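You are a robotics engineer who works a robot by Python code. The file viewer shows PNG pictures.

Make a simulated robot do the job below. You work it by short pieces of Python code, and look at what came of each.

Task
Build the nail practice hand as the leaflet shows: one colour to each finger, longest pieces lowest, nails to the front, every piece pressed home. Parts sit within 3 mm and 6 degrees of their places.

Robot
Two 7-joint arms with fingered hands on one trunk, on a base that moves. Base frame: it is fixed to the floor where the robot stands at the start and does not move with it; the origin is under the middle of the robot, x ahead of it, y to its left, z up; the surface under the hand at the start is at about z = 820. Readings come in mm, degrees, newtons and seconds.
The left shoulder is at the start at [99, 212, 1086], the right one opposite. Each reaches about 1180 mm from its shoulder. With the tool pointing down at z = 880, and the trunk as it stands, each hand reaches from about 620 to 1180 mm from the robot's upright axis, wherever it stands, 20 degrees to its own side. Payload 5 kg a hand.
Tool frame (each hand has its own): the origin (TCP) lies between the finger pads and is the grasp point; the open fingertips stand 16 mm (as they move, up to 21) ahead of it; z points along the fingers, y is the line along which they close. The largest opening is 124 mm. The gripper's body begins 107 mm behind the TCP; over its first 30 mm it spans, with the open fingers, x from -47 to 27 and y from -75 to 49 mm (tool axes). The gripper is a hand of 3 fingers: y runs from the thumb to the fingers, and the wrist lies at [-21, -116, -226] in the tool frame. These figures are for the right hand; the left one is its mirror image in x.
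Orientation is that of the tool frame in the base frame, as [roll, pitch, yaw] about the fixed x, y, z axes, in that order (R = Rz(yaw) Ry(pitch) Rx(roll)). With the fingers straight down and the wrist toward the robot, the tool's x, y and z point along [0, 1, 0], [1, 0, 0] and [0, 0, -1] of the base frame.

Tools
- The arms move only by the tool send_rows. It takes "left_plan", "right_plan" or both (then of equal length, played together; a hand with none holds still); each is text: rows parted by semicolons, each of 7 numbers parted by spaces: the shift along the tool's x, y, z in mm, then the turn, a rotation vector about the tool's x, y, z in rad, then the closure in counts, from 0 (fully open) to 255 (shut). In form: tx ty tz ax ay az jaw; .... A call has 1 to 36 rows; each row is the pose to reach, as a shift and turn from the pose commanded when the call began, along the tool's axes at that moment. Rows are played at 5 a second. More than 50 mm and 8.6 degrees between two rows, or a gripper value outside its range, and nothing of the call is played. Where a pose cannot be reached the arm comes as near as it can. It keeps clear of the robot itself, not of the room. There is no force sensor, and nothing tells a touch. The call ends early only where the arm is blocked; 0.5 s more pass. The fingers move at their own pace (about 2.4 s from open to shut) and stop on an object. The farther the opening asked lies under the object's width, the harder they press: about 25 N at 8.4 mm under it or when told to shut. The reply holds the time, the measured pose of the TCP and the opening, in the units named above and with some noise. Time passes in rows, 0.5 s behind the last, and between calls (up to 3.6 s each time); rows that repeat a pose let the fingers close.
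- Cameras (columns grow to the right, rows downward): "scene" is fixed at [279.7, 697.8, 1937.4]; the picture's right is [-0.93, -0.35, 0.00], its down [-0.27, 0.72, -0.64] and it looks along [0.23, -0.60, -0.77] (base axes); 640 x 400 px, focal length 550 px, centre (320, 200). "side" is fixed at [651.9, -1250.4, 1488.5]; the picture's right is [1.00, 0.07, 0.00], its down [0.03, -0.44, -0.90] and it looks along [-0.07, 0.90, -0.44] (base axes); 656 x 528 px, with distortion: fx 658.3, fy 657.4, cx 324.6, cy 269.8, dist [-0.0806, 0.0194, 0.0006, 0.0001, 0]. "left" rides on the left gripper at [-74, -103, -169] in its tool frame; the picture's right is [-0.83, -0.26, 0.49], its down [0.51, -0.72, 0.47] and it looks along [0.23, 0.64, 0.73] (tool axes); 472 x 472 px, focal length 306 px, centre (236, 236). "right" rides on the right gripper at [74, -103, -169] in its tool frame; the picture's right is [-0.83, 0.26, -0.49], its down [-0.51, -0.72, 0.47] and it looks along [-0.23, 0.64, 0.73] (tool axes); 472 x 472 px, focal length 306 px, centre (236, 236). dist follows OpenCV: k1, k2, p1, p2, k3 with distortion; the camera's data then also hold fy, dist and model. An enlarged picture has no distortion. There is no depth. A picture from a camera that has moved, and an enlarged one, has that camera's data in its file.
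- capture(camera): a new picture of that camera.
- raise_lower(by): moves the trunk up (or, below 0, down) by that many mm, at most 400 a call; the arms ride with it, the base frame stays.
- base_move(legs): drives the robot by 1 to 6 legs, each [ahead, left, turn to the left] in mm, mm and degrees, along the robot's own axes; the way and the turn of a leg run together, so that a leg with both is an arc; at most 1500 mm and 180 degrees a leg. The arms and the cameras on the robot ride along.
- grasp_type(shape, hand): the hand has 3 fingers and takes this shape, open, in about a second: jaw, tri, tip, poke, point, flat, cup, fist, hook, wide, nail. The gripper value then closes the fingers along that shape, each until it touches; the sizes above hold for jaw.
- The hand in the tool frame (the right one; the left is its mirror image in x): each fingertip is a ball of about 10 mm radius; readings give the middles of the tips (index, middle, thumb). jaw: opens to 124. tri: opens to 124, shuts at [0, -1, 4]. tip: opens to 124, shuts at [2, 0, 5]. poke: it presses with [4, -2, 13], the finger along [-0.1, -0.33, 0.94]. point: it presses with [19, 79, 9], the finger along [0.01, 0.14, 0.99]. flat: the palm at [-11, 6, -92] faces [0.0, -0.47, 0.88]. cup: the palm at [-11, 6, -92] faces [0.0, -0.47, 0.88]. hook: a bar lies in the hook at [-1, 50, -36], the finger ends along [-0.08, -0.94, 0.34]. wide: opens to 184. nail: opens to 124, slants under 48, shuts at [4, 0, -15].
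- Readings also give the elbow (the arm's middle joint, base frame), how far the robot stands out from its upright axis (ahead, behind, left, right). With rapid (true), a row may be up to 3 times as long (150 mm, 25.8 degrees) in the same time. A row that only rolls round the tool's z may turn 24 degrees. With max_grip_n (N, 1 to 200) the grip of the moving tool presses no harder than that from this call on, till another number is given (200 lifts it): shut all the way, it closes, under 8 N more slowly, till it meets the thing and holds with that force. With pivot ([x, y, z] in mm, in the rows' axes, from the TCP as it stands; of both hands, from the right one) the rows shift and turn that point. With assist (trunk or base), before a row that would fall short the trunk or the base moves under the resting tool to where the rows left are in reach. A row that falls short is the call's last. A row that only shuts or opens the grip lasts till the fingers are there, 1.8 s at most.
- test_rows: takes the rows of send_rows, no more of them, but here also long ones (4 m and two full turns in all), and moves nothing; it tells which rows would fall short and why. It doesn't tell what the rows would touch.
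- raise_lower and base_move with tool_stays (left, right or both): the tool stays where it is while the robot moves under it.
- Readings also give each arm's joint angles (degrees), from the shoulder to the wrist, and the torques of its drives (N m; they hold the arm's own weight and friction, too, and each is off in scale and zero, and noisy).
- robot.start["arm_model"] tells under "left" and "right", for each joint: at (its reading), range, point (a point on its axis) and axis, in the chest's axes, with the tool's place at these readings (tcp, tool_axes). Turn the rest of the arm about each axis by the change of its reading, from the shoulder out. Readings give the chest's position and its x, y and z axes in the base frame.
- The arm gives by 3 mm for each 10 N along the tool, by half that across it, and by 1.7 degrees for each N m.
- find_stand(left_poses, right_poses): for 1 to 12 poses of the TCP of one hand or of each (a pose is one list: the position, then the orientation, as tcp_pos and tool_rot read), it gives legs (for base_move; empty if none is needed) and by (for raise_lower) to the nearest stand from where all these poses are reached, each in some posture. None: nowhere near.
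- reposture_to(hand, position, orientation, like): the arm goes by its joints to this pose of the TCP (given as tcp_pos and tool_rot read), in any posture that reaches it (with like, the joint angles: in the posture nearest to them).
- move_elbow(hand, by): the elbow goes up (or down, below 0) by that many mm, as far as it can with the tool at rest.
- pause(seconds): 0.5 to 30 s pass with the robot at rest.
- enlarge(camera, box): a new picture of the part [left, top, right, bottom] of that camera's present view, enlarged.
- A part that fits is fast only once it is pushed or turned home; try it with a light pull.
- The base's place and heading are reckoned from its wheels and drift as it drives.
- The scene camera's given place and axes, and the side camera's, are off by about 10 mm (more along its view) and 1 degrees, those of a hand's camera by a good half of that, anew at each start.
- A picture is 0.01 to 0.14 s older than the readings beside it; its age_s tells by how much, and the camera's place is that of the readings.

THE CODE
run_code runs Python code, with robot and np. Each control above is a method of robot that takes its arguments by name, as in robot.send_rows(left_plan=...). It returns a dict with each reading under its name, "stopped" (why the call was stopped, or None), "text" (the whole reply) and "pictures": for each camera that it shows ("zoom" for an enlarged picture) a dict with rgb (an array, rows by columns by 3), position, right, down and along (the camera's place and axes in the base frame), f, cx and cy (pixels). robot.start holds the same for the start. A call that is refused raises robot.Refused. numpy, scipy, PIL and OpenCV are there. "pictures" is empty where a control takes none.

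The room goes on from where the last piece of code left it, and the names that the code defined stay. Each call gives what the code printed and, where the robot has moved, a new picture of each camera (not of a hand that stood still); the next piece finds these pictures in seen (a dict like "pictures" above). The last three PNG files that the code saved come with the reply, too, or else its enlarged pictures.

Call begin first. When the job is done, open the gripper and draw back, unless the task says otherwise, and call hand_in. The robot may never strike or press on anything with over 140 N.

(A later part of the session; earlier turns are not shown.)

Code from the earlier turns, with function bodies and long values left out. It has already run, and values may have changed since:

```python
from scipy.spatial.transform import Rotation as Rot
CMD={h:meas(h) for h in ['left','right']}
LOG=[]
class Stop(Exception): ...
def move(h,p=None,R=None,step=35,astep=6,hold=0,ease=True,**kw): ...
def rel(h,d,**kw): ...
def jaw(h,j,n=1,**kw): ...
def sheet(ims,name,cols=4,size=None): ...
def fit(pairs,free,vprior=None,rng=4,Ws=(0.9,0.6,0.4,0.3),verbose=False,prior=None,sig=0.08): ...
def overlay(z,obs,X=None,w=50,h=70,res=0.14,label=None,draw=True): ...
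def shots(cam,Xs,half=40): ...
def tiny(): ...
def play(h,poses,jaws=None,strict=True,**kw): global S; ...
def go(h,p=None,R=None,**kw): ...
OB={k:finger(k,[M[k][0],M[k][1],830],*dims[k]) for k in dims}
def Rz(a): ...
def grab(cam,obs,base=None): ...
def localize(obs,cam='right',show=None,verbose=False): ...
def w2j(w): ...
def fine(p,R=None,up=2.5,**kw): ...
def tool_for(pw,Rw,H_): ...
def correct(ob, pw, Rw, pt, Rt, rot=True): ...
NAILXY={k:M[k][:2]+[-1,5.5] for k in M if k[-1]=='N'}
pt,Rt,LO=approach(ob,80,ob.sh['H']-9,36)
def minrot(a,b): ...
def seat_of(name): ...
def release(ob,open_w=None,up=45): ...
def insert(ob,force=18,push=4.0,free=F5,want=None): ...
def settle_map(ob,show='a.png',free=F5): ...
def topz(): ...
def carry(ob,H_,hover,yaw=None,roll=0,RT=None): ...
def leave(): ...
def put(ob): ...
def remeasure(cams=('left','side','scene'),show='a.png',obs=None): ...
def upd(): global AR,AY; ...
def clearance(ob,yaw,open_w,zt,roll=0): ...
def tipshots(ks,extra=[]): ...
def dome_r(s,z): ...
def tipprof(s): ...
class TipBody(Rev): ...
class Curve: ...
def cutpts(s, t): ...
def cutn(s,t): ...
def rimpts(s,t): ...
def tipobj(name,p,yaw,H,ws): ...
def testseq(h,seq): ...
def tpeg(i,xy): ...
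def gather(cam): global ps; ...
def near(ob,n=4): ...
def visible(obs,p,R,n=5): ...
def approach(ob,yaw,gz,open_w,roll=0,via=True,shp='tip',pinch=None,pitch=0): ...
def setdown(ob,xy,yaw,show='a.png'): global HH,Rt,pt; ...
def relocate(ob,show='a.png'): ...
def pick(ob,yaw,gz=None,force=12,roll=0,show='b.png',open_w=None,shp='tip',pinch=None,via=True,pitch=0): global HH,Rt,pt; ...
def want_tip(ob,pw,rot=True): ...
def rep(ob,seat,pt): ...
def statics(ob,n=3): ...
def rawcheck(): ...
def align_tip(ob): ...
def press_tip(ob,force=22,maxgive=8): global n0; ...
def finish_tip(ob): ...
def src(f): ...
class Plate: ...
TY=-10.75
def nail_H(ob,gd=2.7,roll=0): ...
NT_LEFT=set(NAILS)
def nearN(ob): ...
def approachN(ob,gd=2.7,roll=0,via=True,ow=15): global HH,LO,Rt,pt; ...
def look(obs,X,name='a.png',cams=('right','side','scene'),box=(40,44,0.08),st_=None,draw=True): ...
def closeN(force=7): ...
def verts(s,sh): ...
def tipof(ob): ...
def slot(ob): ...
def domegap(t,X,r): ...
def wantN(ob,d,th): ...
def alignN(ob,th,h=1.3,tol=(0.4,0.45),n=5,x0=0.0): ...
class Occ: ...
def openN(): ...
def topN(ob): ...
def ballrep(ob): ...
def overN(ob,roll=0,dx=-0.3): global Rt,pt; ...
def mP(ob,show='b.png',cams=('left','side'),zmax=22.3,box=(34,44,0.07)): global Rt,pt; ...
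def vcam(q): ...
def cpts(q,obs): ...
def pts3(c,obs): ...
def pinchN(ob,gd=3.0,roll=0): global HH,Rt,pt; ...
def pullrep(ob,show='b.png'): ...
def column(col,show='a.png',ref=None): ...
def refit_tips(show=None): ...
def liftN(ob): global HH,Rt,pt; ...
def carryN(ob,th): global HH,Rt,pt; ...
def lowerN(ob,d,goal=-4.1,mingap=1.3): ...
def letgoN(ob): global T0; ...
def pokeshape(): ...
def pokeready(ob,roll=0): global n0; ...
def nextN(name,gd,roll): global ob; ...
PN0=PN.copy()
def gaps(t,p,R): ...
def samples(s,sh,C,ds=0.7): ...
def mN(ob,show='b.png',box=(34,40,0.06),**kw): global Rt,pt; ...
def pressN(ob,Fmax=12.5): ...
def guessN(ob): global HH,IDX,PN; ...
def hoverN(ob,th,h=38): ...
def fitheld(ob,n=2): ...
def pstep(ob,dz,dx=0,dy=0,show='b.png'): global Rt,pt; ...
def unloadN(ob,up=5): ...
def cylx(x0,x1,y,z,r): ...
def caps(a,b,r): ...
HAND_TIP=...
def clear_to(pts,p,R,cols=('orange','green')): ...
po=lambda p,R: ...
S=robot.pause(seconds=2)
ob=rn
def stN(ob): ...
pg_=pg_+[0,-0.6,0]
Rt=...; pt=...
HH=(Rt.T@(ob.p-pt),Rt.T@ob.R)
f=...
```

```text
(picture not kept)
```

```python
ob.comps[0].cls='red'
def trayfit(show=None):
    global pt,Rt
    pt,Rt=localize(LO[1:]); ob.p=pt+Rt@HH[0]; ob.R=Rt@HH[1]; ob.sh['zmin']=max(-9,835.9-ob.p[2]); ob.sh['zmax']=17
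    if show: look([ob],ob.p+[0,0,14],show,cams=('right','side'),st_=LO[1:],box=(30,36,0.06))
rel('right',[0,0,4],step=1.5,ease=False,hold=12); trayfit('a.png'); print(S['right_grip_width'],S['right_fingertips'])
rel('right',[0,0,5],step=1.5,ease=False,hold=12); trayfit('b.png'); print(S['right_grip_width'],S['right_fingertips'])
S=robot.pause(seconds=6); trayfit('c.png'); print(S['right_grip_width'],S['right_fingertips'])
```

```text
5.2 [[4.2, 8.7, 3.4], [-14.1, -3.6, -71.1], [0.7, -9.2, 3.4]]
5.2 [[4.2, 8.7, 3.4], [-14.1, -3.6, -71.1], [0.7, -9.2, 3.4]]
5.2 [[4.2, 8.7, 3.4], [-14.1, -3.6, -71.1], [0.7, -9.2, 3.4]]
at 1567 s; pictures: scene, right, side, a.png, b.png, c.png
```

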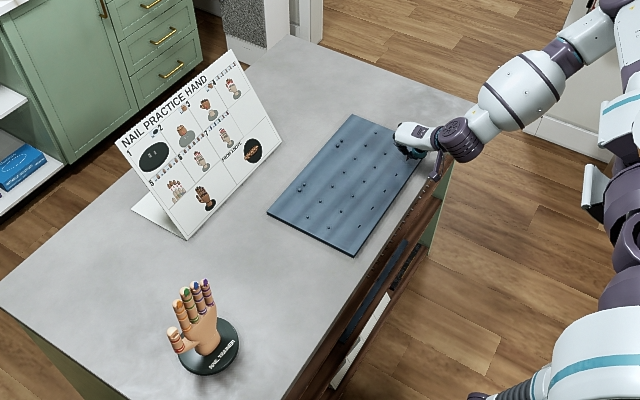

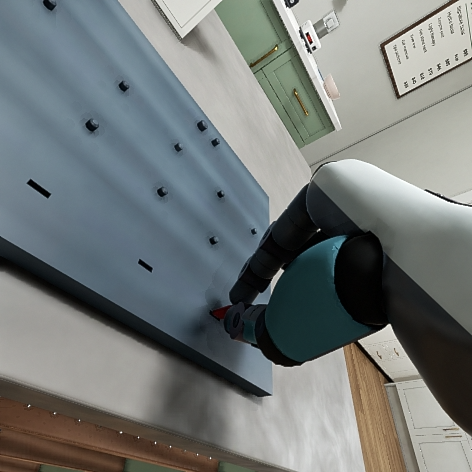

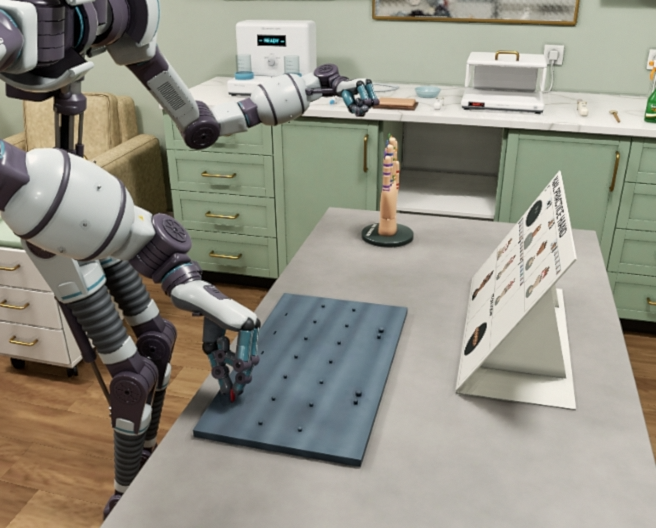

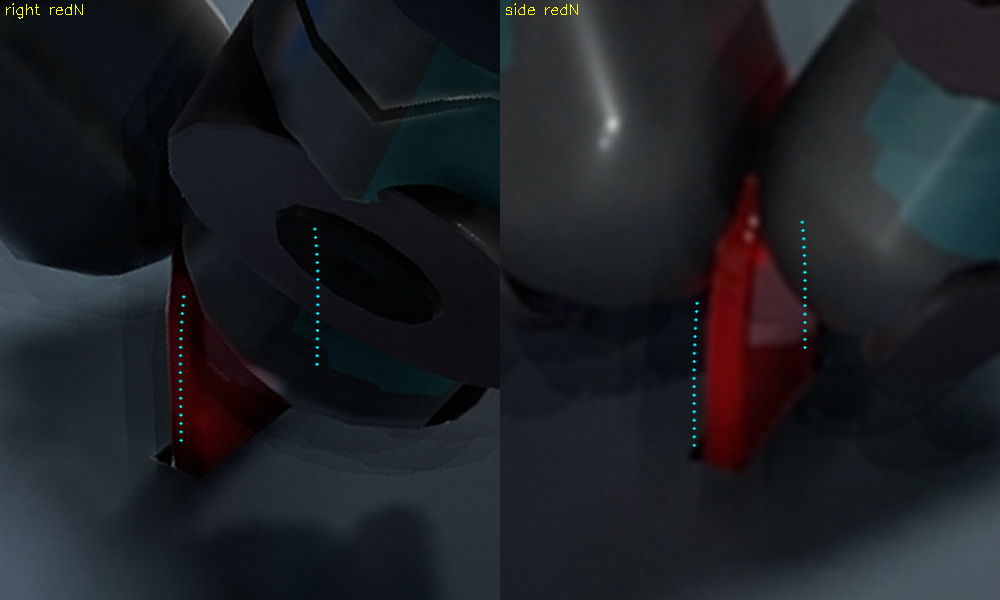

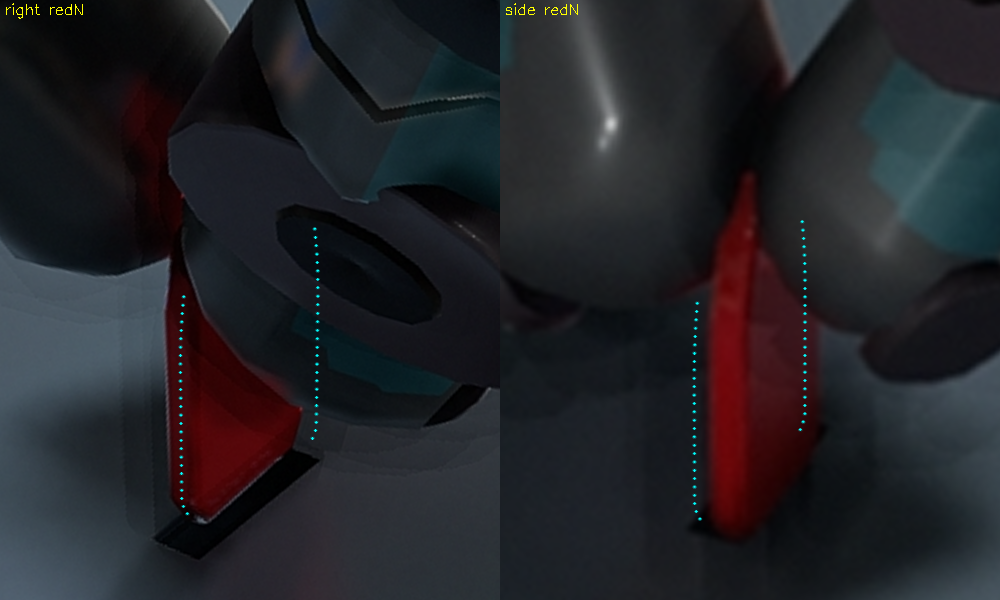

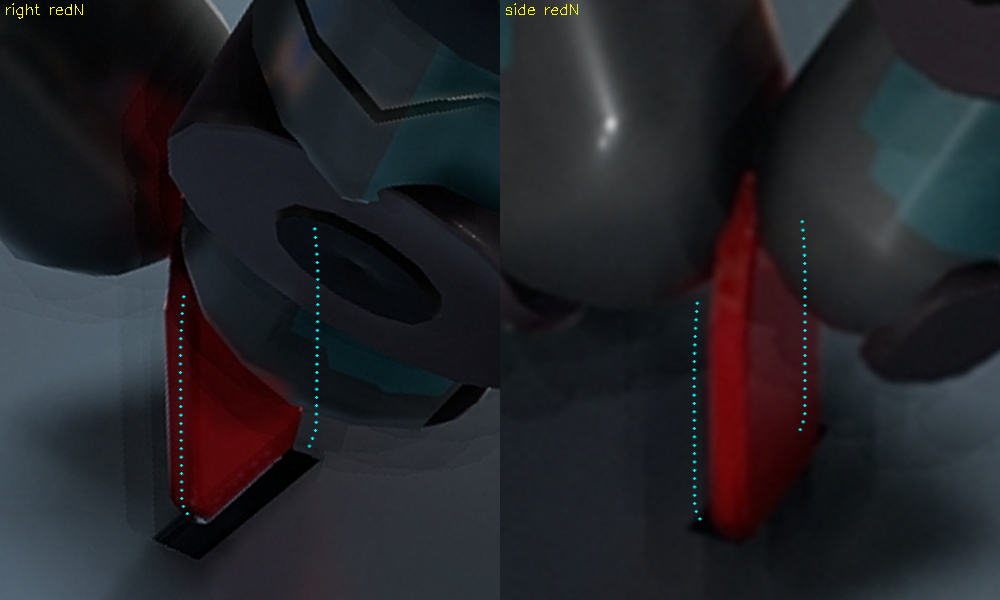

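```python
ob.p=ob.p+[0.9,0,0]; HH=(Rt.T@(ob.p-pt),Rt.T@ob.R); NT_LEFT.discard('redN'); ob.sh['zmin']=-9; ob.sh['zmax']=12.5
f=np.array(S['right_fingertips']); PN=f[2]+(f[0]-f[2])*0.56; IDX=np.array([3.7,9.1,4.0])
p,R=CMD['right']; go('right',[p[0],p[1],865],step=5); go('right',[p[0]+30,p[1],930],step=12); go('right',[640,-80,1060],step=18)
pT_,RT_=tool_for(*wantN(ob,[-2,0,103],6),HH)
go('right',[670,140,1145],RT_,step=20); go('right',[pT_[0],pT_[1],1145],RT_,step=18); go('right',pT_,RT_,step=10,hold=3)
print(S['right_fingertips'])
d=mN(ob,show=None); look([ob],ob.p+[0,0,10],'b.png',cams=('left','side','right'),st_=stN(ob),box=(28,34,0.05))
```

```text
[[4.2, 8.7, 3.4], [-14.1, -3.6, -71.1], [0.5, -9.9, 2.5]]
  foot-slot [ -2.77  -1.11 102.15] tilt [-6.02  0.01] yaw 0.1 gap 105.4 106.2 true-cmd [-1.1  -0.9  -0.73] [4.2, 8.7, 3.4]
at 1584 s; pictures: scene, right, side, b.png
```

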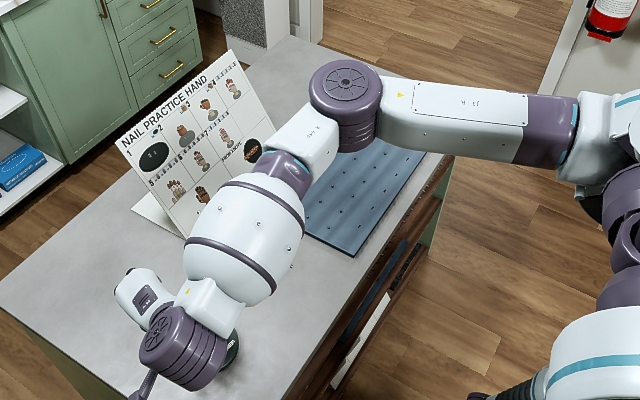

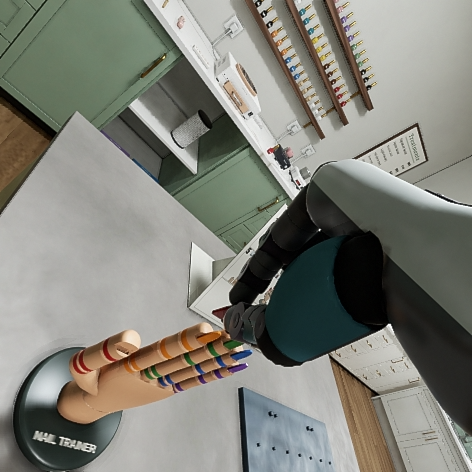

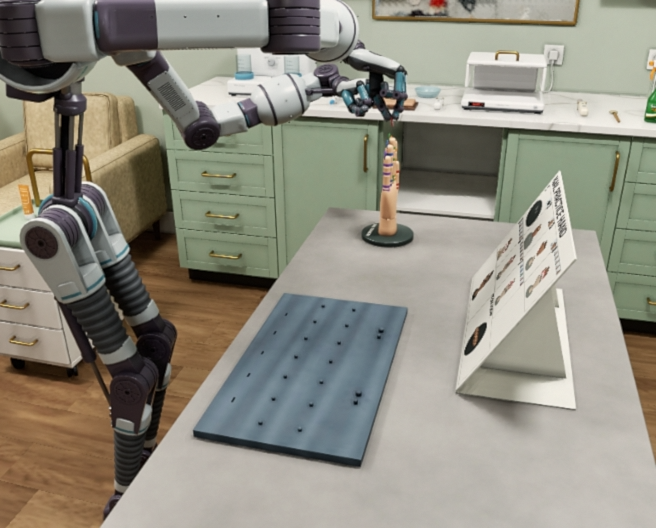

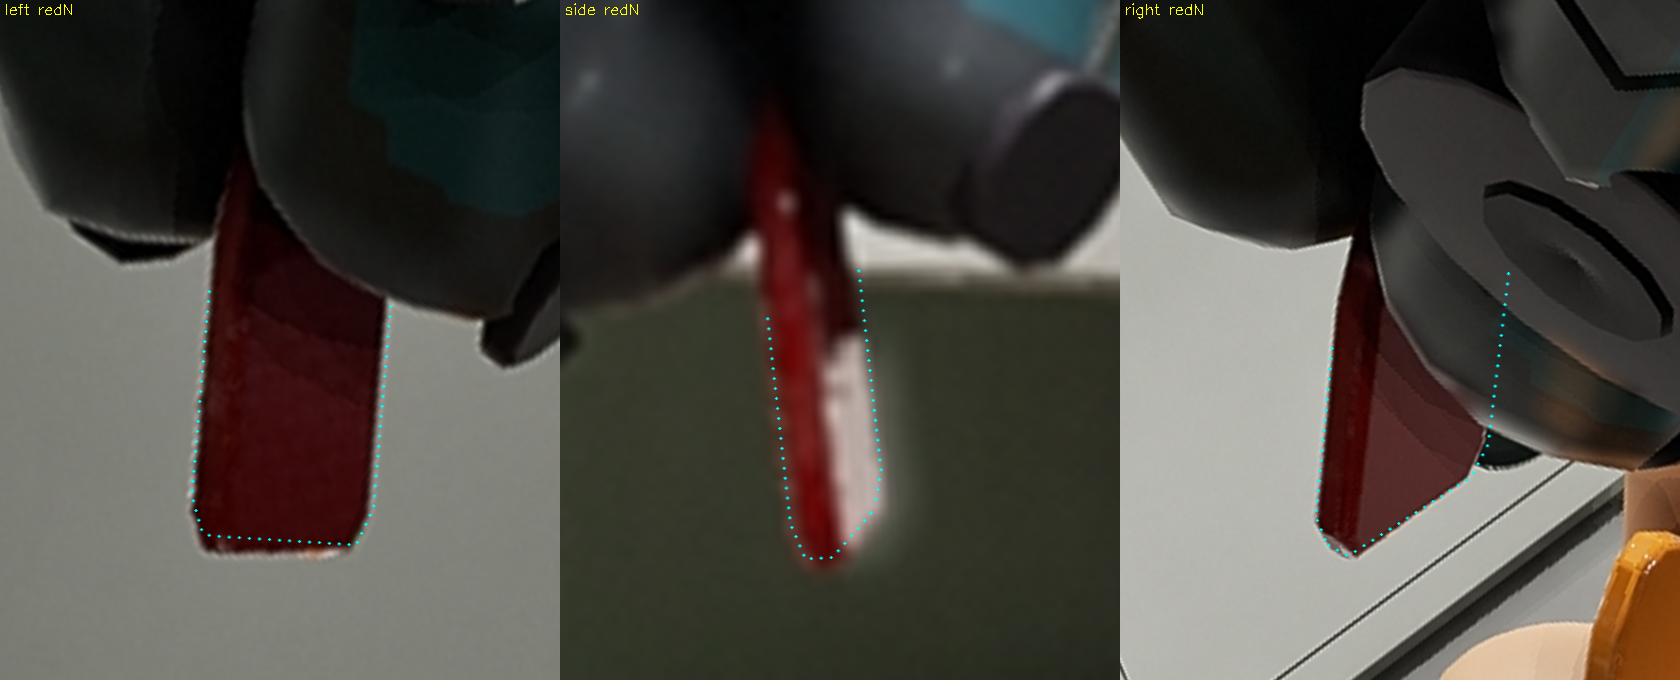

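```python
ob.comps[0].cls='any'; ob.sh['zmax']=12.0
for i in range(3): d=mN(ob,prior=dict(x=1,y=1,z=1,rx=3,ry=3,rz=2),cams=('left','side','right'),show=None)
look([ob],ob.p+[0,0,10],'b.png',cams=('left','side','right'),st_=stN(ob),box=(28,34,0.05))
```

```text
foot-slot [ -2.39  -1.37 101.67] tilt [-7.71  2.14] yaw 2.3 pinch [-0.04  0.79 24.2 ] gap 105.4 106.2 true-cmd [-1.1  -0.9  -0.74] [('le', 63, 63), ('si', 61, 73), ('ri', 40, 41)]
  foot-slot [ -2.38  -1.39 101.68] tilt [-8.11  2.66] yaw 2.4 pinch [ 0.11  0.59 24.22] gap 105.4 106.2 true-cmd [-1.1  -0.9  -0.73] [('le', 63, 63), ('si', 63, 73), ('ri', 40, 41)]
  foot-slot [ -2.36  -1.41 101.66] tilt [-8.18  2.71] yaw 2.3 pinch [ 0.12  0.59 24.24] gap 105.4 106.2 true-cmd [-1.1  -0.89 -0.72] [('le', 63, 63), ('si', 63, 72), ('ri', 37, 40)]
at 1584 s; pictures: b.png
```

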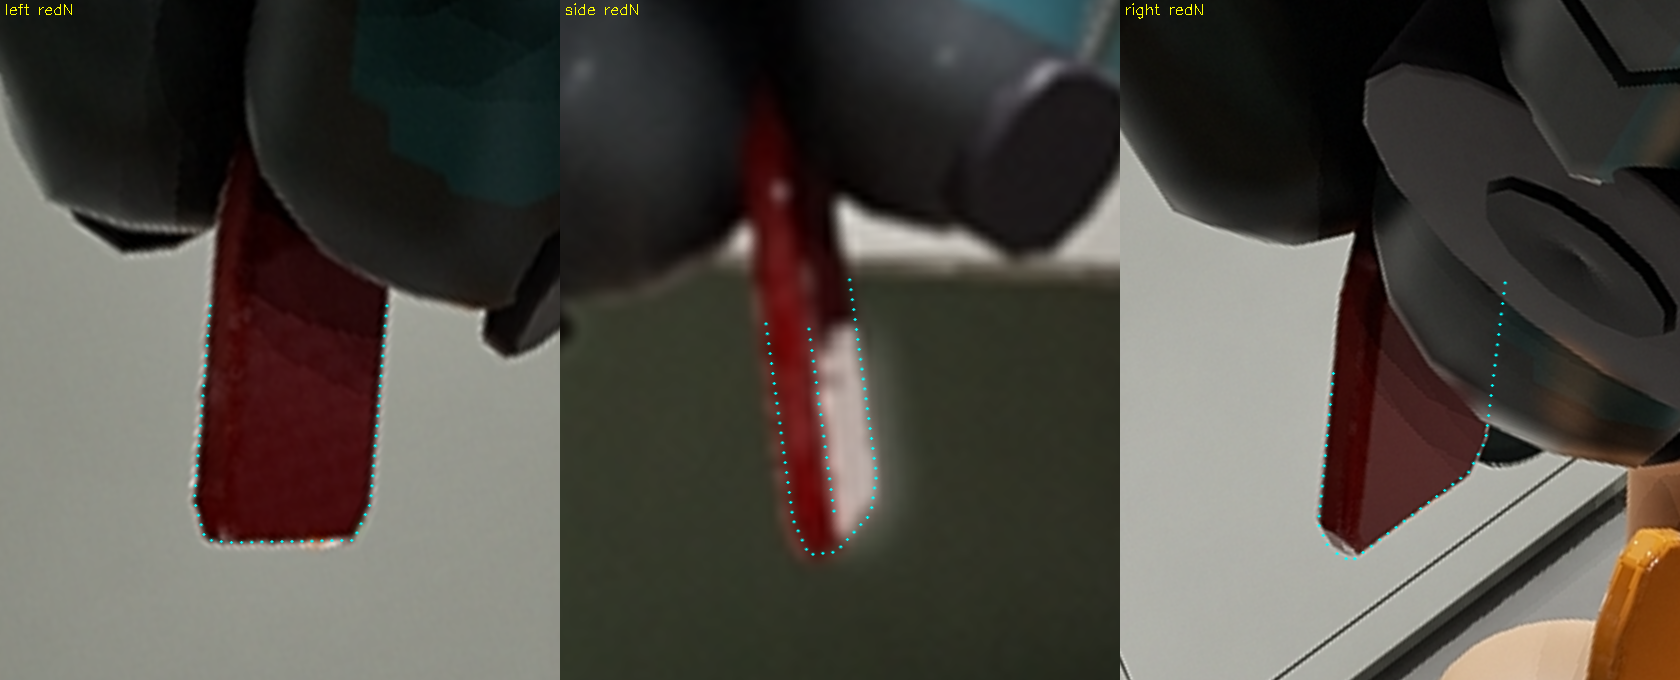

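```python
for th in(3,5,7):
    print(th,[ (h,clear_to(HAND_TIP,*tool_for(*wantN(ob,[0,0,h],th),HH))[:2].tolist()) for h in(60,40,20,0,-4)],np.round(gaps(tipof(ob),*tool_for(*wantN(ob,[0,0,-4],th),HH)),1))
TH=5
pc,Rc_=correct(ob,*wantN(ob,[-2.5,8,95],TH),pt,Rt); move('right',pc,Rc_,step=8,astep=1.5,hold=1)
rel('right',[0,0,-73],step=10,hold=3)
def mR(ob,show='b.png',box=(30,36,0.055)):
    d=mN(ob,show=None)
    if show:
        ims=[]; s=slot(ob)[0]
        for cam in('left','right'):
            ps=grab(cam,[tipof(ob)]+[o_ for o_ in stN(ob) if o_ is not tipof(ob)]); fit(ps,{},{ps[0][0]['view']:(2.0,0.15)},rng=3); ims.append(overlay(ps[0][0],[ob,tipof(ob)],s+[0,0,8+max(d[2],0)/2],*box))
        sheet(ims,show)
    return d
d=mR(ob,box=(44,56,0.08))
z=shots('left',[slot(ob)[0]+[0,-15,60]],50)[0]; sheet([overlay(z,[],slot(ob)[0]+[0,-15,60],110,130,0.16)],'a.png')
```

```text
3 [(60, [13.0, 14.6]), (40, [9.8, 14.7]), (20, [9.1, 10.3]), (0, [2.3, 10.1]), (-4, [2.4, 10.0])] [-0.8  0.1]
5 [(60, [13.1, 14.5]), (40, [9.9, 14.6]), (20, [9.1, 8.7]), (0, [1.5, 8.5]), (-4, [1.5, 8.4])] [-0.6  0.3]
7 [(60, [13.2, 14.4]), (40, [9.9, 14.5]), (20, [9.3, 7.5]), (0, [0.5, 7.3]), (-4, [0.6, 7.3])] [-0.4  0.5]
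  foot-slot [-2.09  7.17 22.12] tilt [-5.3   0.07] yaw -0.2 gap 26.0 26.3 true-cmd [-0.66 -1.34 -0.63] [4.2, 8.7, 3.4]
at 1588 s; pictures: scene, right, side, b.png, a.png
```

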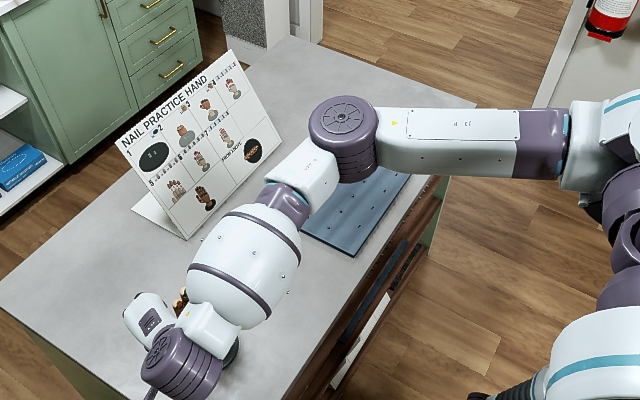

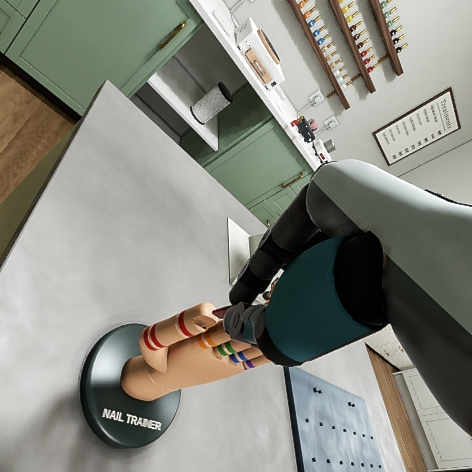

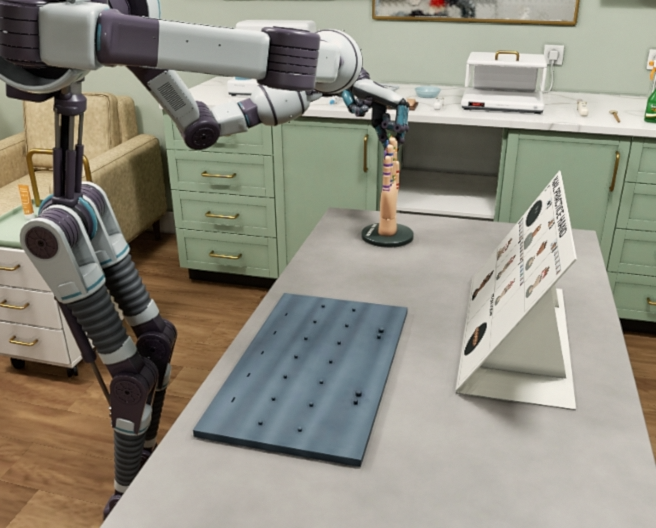

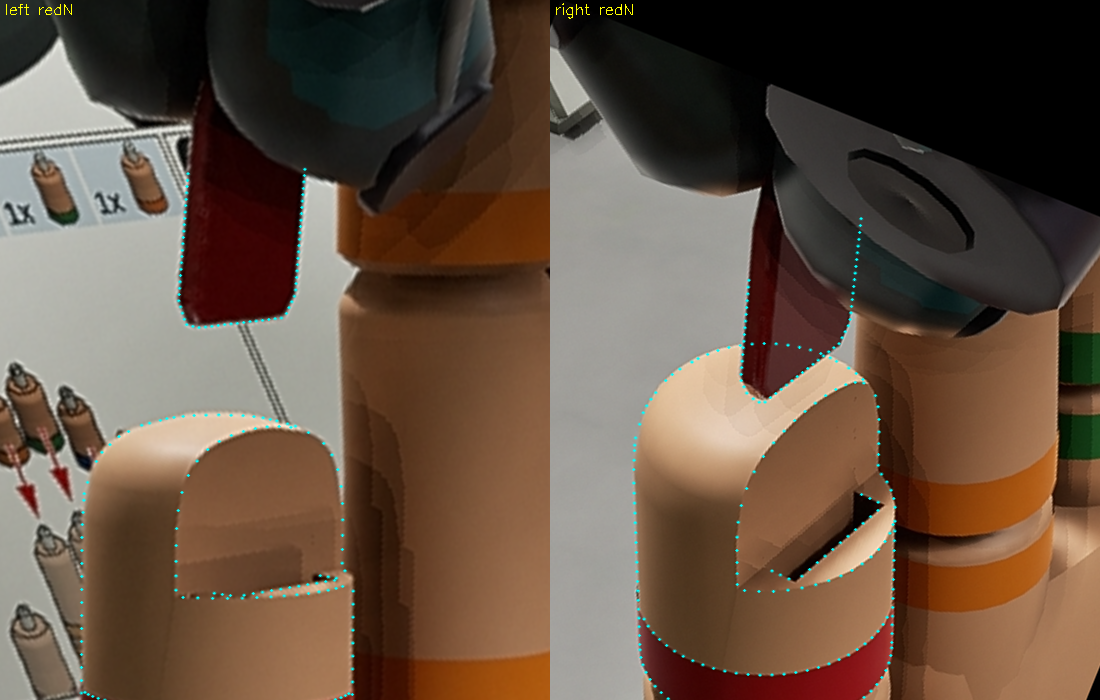

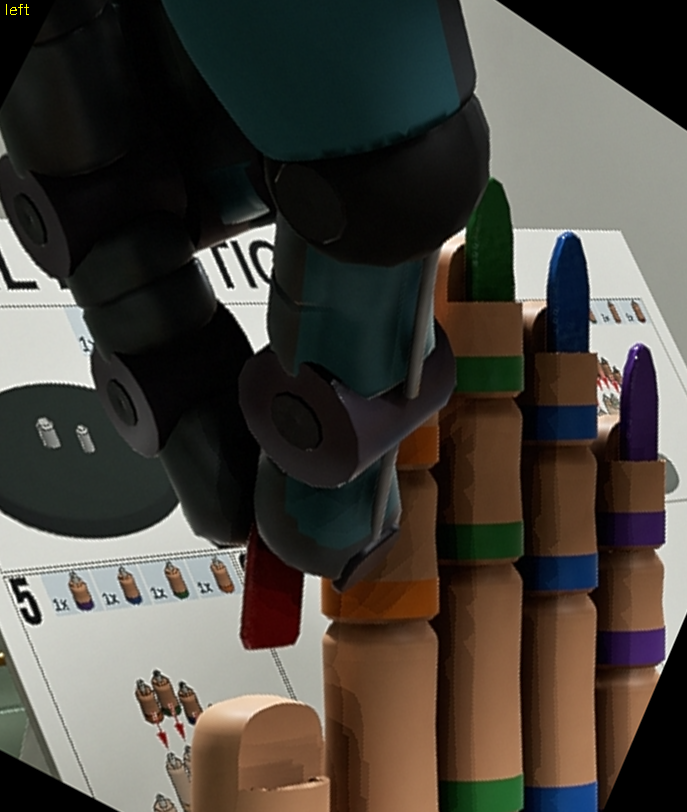

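```python
RL_=2.0
def wantN(ob,d,th):
    s,Rs=slot(ob); return s+Rs@np.array(d,float),Rs@Rot.from_euler('yx',[-th,-RL_],degrees=True).as_matrix()
TH=3; print(clear_to(HAND_TIP,*tool_for(*wantN(ob,[0,0,-3.5],TH),HH)))
pc,Rc_=correct(ob,*wantN(ob,[-2.2,1.0,17],TH),pt,Rt); move('right',pc,Rc_,step=3,astep=1.5,hold=3); d=mR(ob,show=None)
pc,Rc_=correct(ob,*wantN(ob,[-1.3,0.3,5],TH),pt,Rt,rot=False); move('right',pc,Rc_,step=3,hold=3); d=mR(ob,show='a.png')
z=shots('side',[OB['orange3'].p],40)[0]; z2=shots('left',[OB['orange3'].p+[0,15,0]],40)[0]
sheet([overlay(z,[],OB['orange3'].p,80,90,0.14),overlay(z2,[OB['orange3']],OB['orange3'].p+[0,15,0],80,90,0.14)],'b.png')
```

```text
[ 4.4 11.7 24.8 32.3]
  foot-slot [-2.42  1.06 17.21] tilt [-2.66  1.98] yaw -0.1 gap 20.4 20.9 true-cmd [-0.7  -1.27 -0.4 ] [4.2, 8.7, 3.4]
  foot-slot [-2.23  0.25  4.66] tilt [-2.65  1.98] yaw -0.0 gap 7.9 8.5 true-cmd [-1.6  -1.1  -0.74] [4.2, 8.7, 3.4]
at 1592 s; pictures: scene, right, side, a.png, b.png
```

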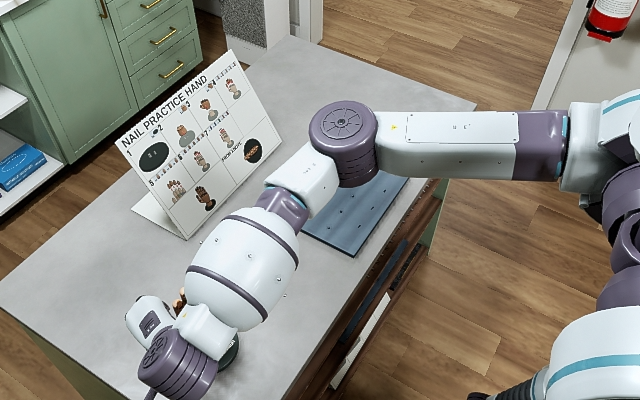

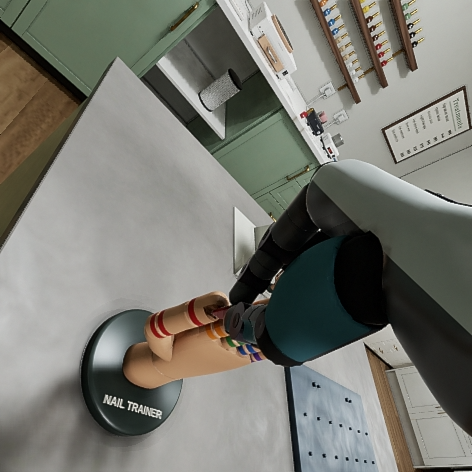

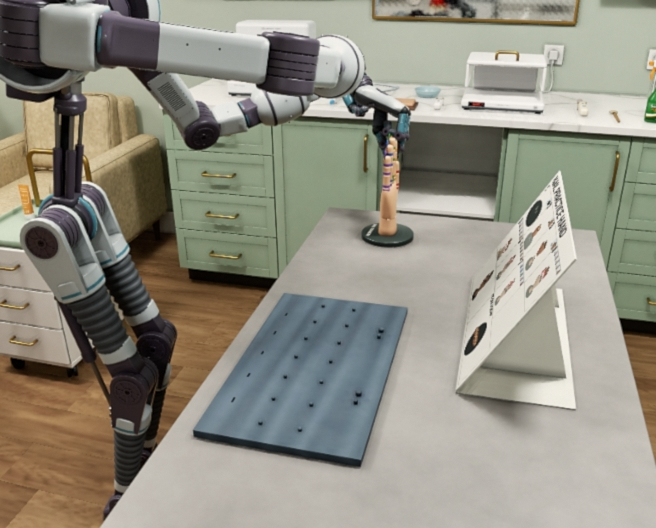

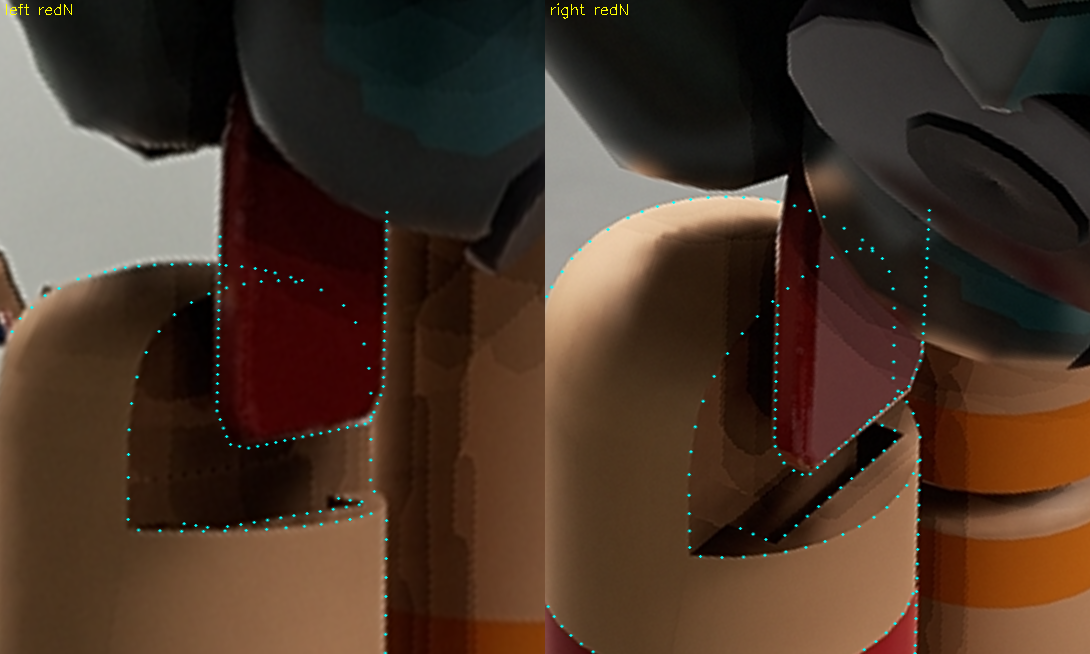

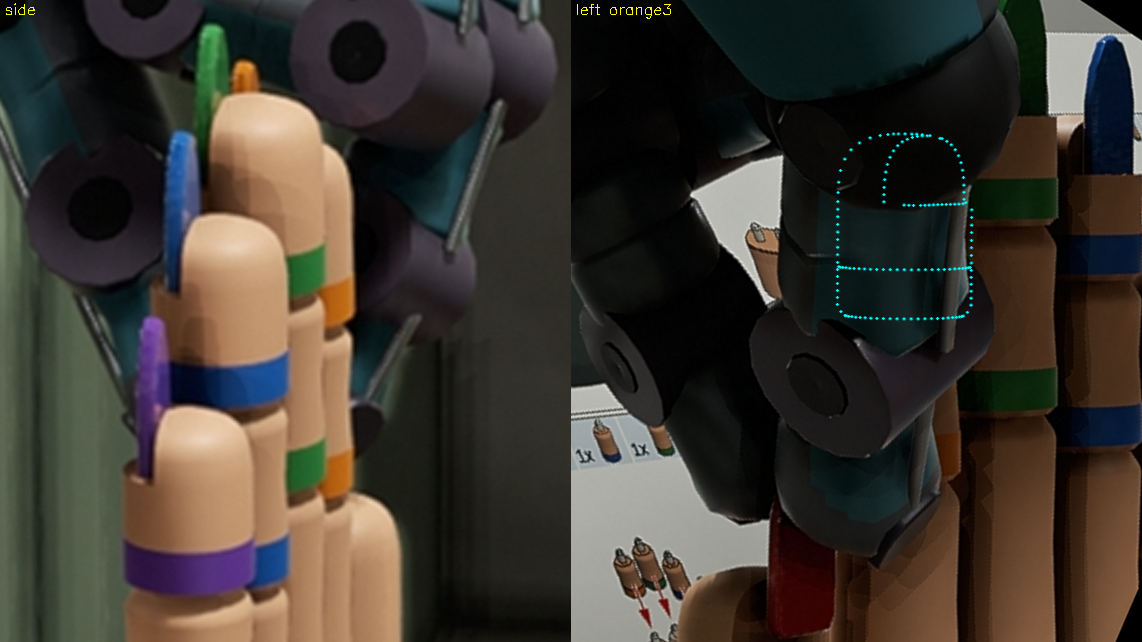

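```python
for i in range(5):
    pc,Rc_=correct(ob,*wantN(ob,[-0.15,0,1.6],TH),pt,Rt,rot=False)
    if np.linalg.norm(pc-CMD['right'][0])>2.2: move('right',pc,Rc_,step=2,hold=3)
    else: fine(CMD['right'][0]+0.8*(pc-CMD['right'][0]),Rc_,up=2.0)
    d=mR(ob,show='b.png')
    if abs(d[0]+0.15)<0.4 and abs(d[1])<0.45: break
else: raise Stop('not aligned')
n0=(pt-CMD['right'][0])[2]
rel('right',[0,0,-(d[2]+1.4)],step=1.6,ease=False,hold=3); d=mR(ob,show='a.png')
rel('right',[0,0,-np.clip(3.2+d[2],1.15,2.2)],step=1.6,ease=False,hold=3); d=mR(ob,show='c.png')
```

```text
foot-slot [ 0.53 -0.11  1.39] tilt [-2.68  1.99] yaw -0.1 gap 4.6 5.3 true-cmd [-0.98 -1.35 -0.96] [4.2, 8.7, 3.4]
  foot-slot [0.06 0.7  1.6 ] tilt [-2.66  1.99] yaw -0.1 gap 4.9 5.4 true-cmd [-0.72 -0.68 -0.9 ] [4.2, 8.7, 3.4]
  foot-slot [-0.32 -0.93  1.93] tilt [-2.68  1.98] yaw -0.1 gap 5.1 5.8 true-cmd [-1.2  -1.67 -0.58] [4.2, 8.7, 3.4]
  foot-slot [0.11 0.35 1.77] tilt [-2.68  2.  ] yaw -0.1 gap 5.0 5.6 true-cmd [-0.78 -1.21 -0.48] [4.2, 8.7, 3.4]
  foot-slot [ 0.17  0.04 -0.14] tilt [-2.85  1.83] yaw -0.0 gap 3.1 3.8 true-cmd [-0.89 -1.57  0.77] [4.2, 8.7, 3.4]
  foot-slot [ 0.16  0.26 -0.05] tilt [-3.08  1.64] yaw -0.1 gap 3.2 3.9 true-cmd [-0.98 -1.42  3.05] [3.2, 8.6, 5.7]
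at 1599 s; pictures: scene, right, side, b.png, a.png, c.png
```

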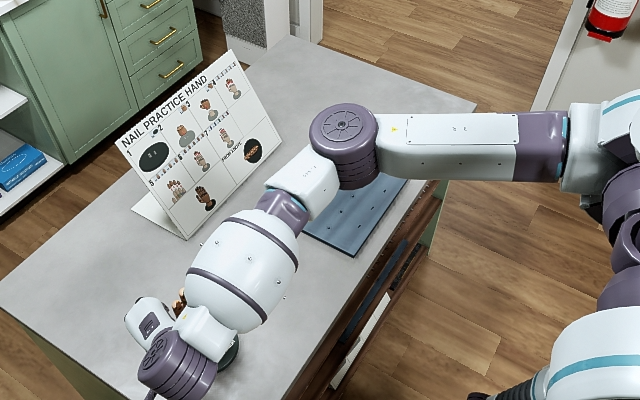

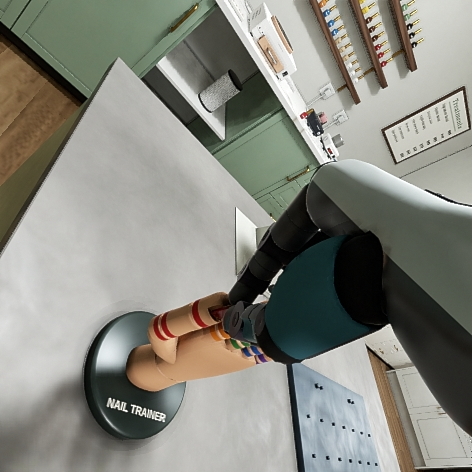

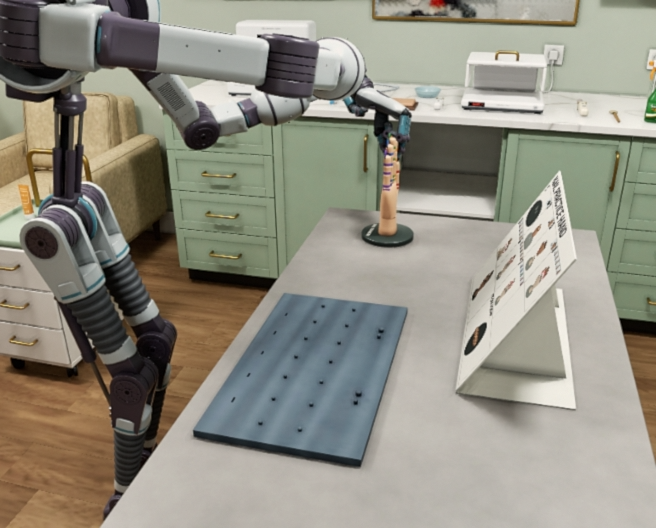

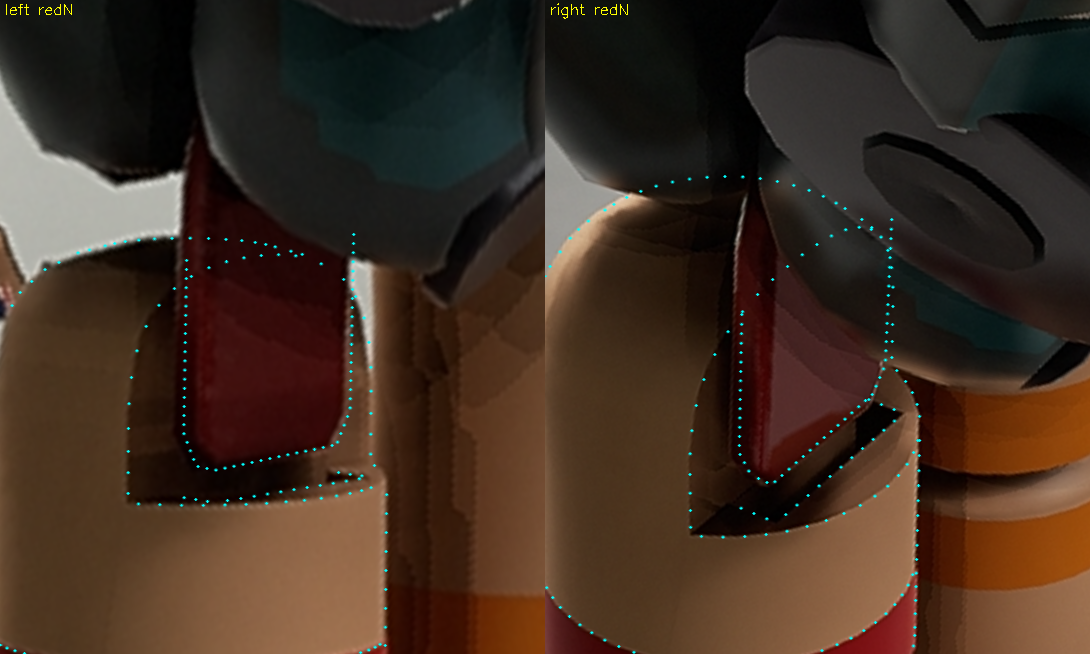

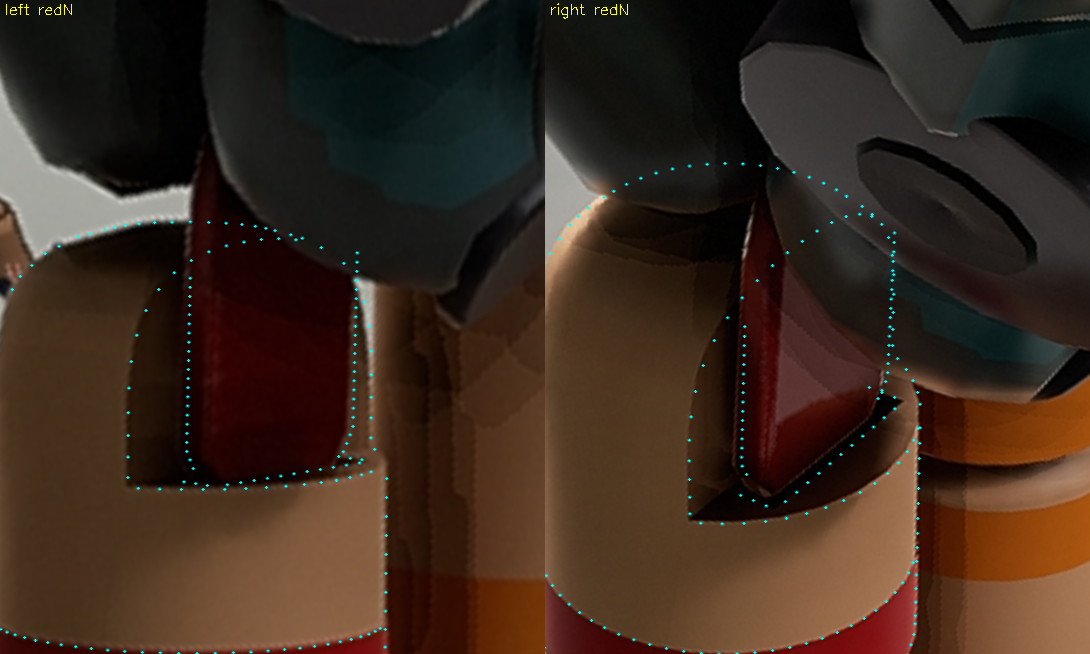

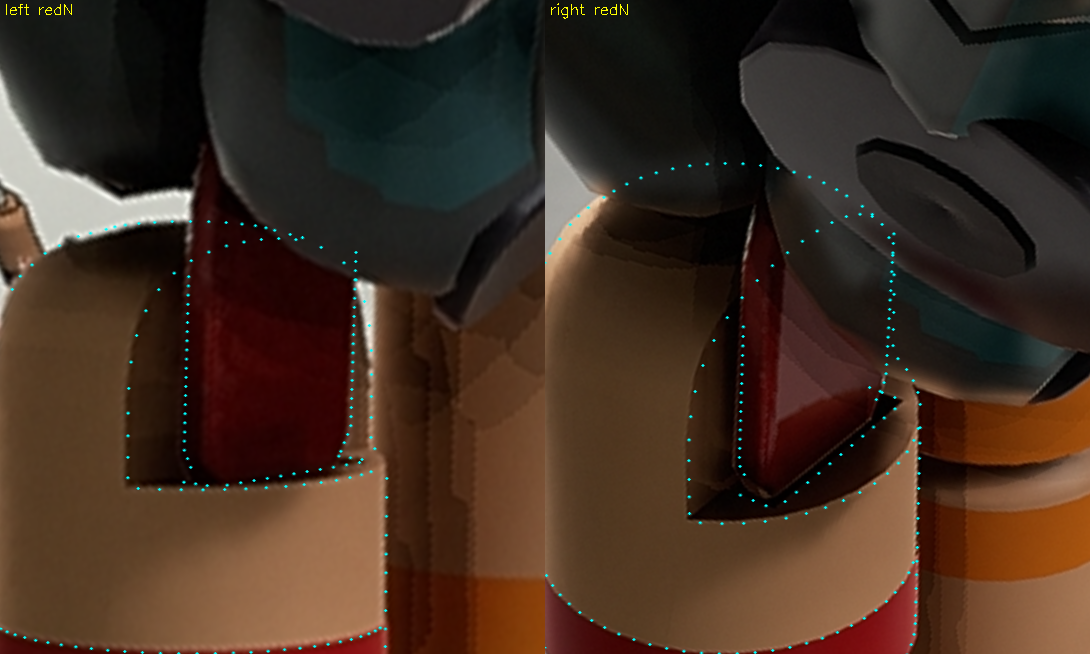

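```python
print([ (l['time_s'],l['right_fingertips']) for l in LOG[-4:]])
X=OB['orange3'].p+[0,0,22]
def trio():
    z=shots('side',[X],28)[0]; z3=shots('scene',[X],20)[0]
    return [overlay(z,[OB['orange3'],OB['orangeN']],X,60,60,0.11),overlay(z3,[OB['orange3'],OB['orangeN']],X,60,60,0.11)]
A=trio()
rel('right',[0,0,6],step=1.6,ease=False,hold=3); d=mR(ob,show='b.png'); print(S['right_fingertips'])
sheet(A+trio(),'a.png',2)
```

```text
[(1595.7, [[4.2, 8.7, 3.4], [-14.1, -3.6, -71.1], [0.5, -9.9, 2.5]]), (1596.8, [[4.2, 8.7, 3.4], [-14.1, -3.6, -71.1], [1.8, -9.4, 3.1]]), (1597.9, [[4.2, 8.7, 3.4], [-14.1, -3.6, -71.1], [1.4, -10.2, 3.4]]), (1599.3, [[3.2, 8.6, 5.7], [-14.1, -3.6, -71.1], [1.4, -10.2, 3.4]])]
  foot-slot [-0.05  0.47  2.43] tilt [-2.7  2. ] yaw -0.1 gap 5.6 6.2 true-cmd [-0.92 -1.06 -0.45] [4.1, 7.9, 2.7]
[[4.1, 7.9, 2.7], [-14.1, -3.6, -71.1], [1.4, -10.2, 3.4]]
at 1601 s; pictures: scene, side, b.png, a.png
```

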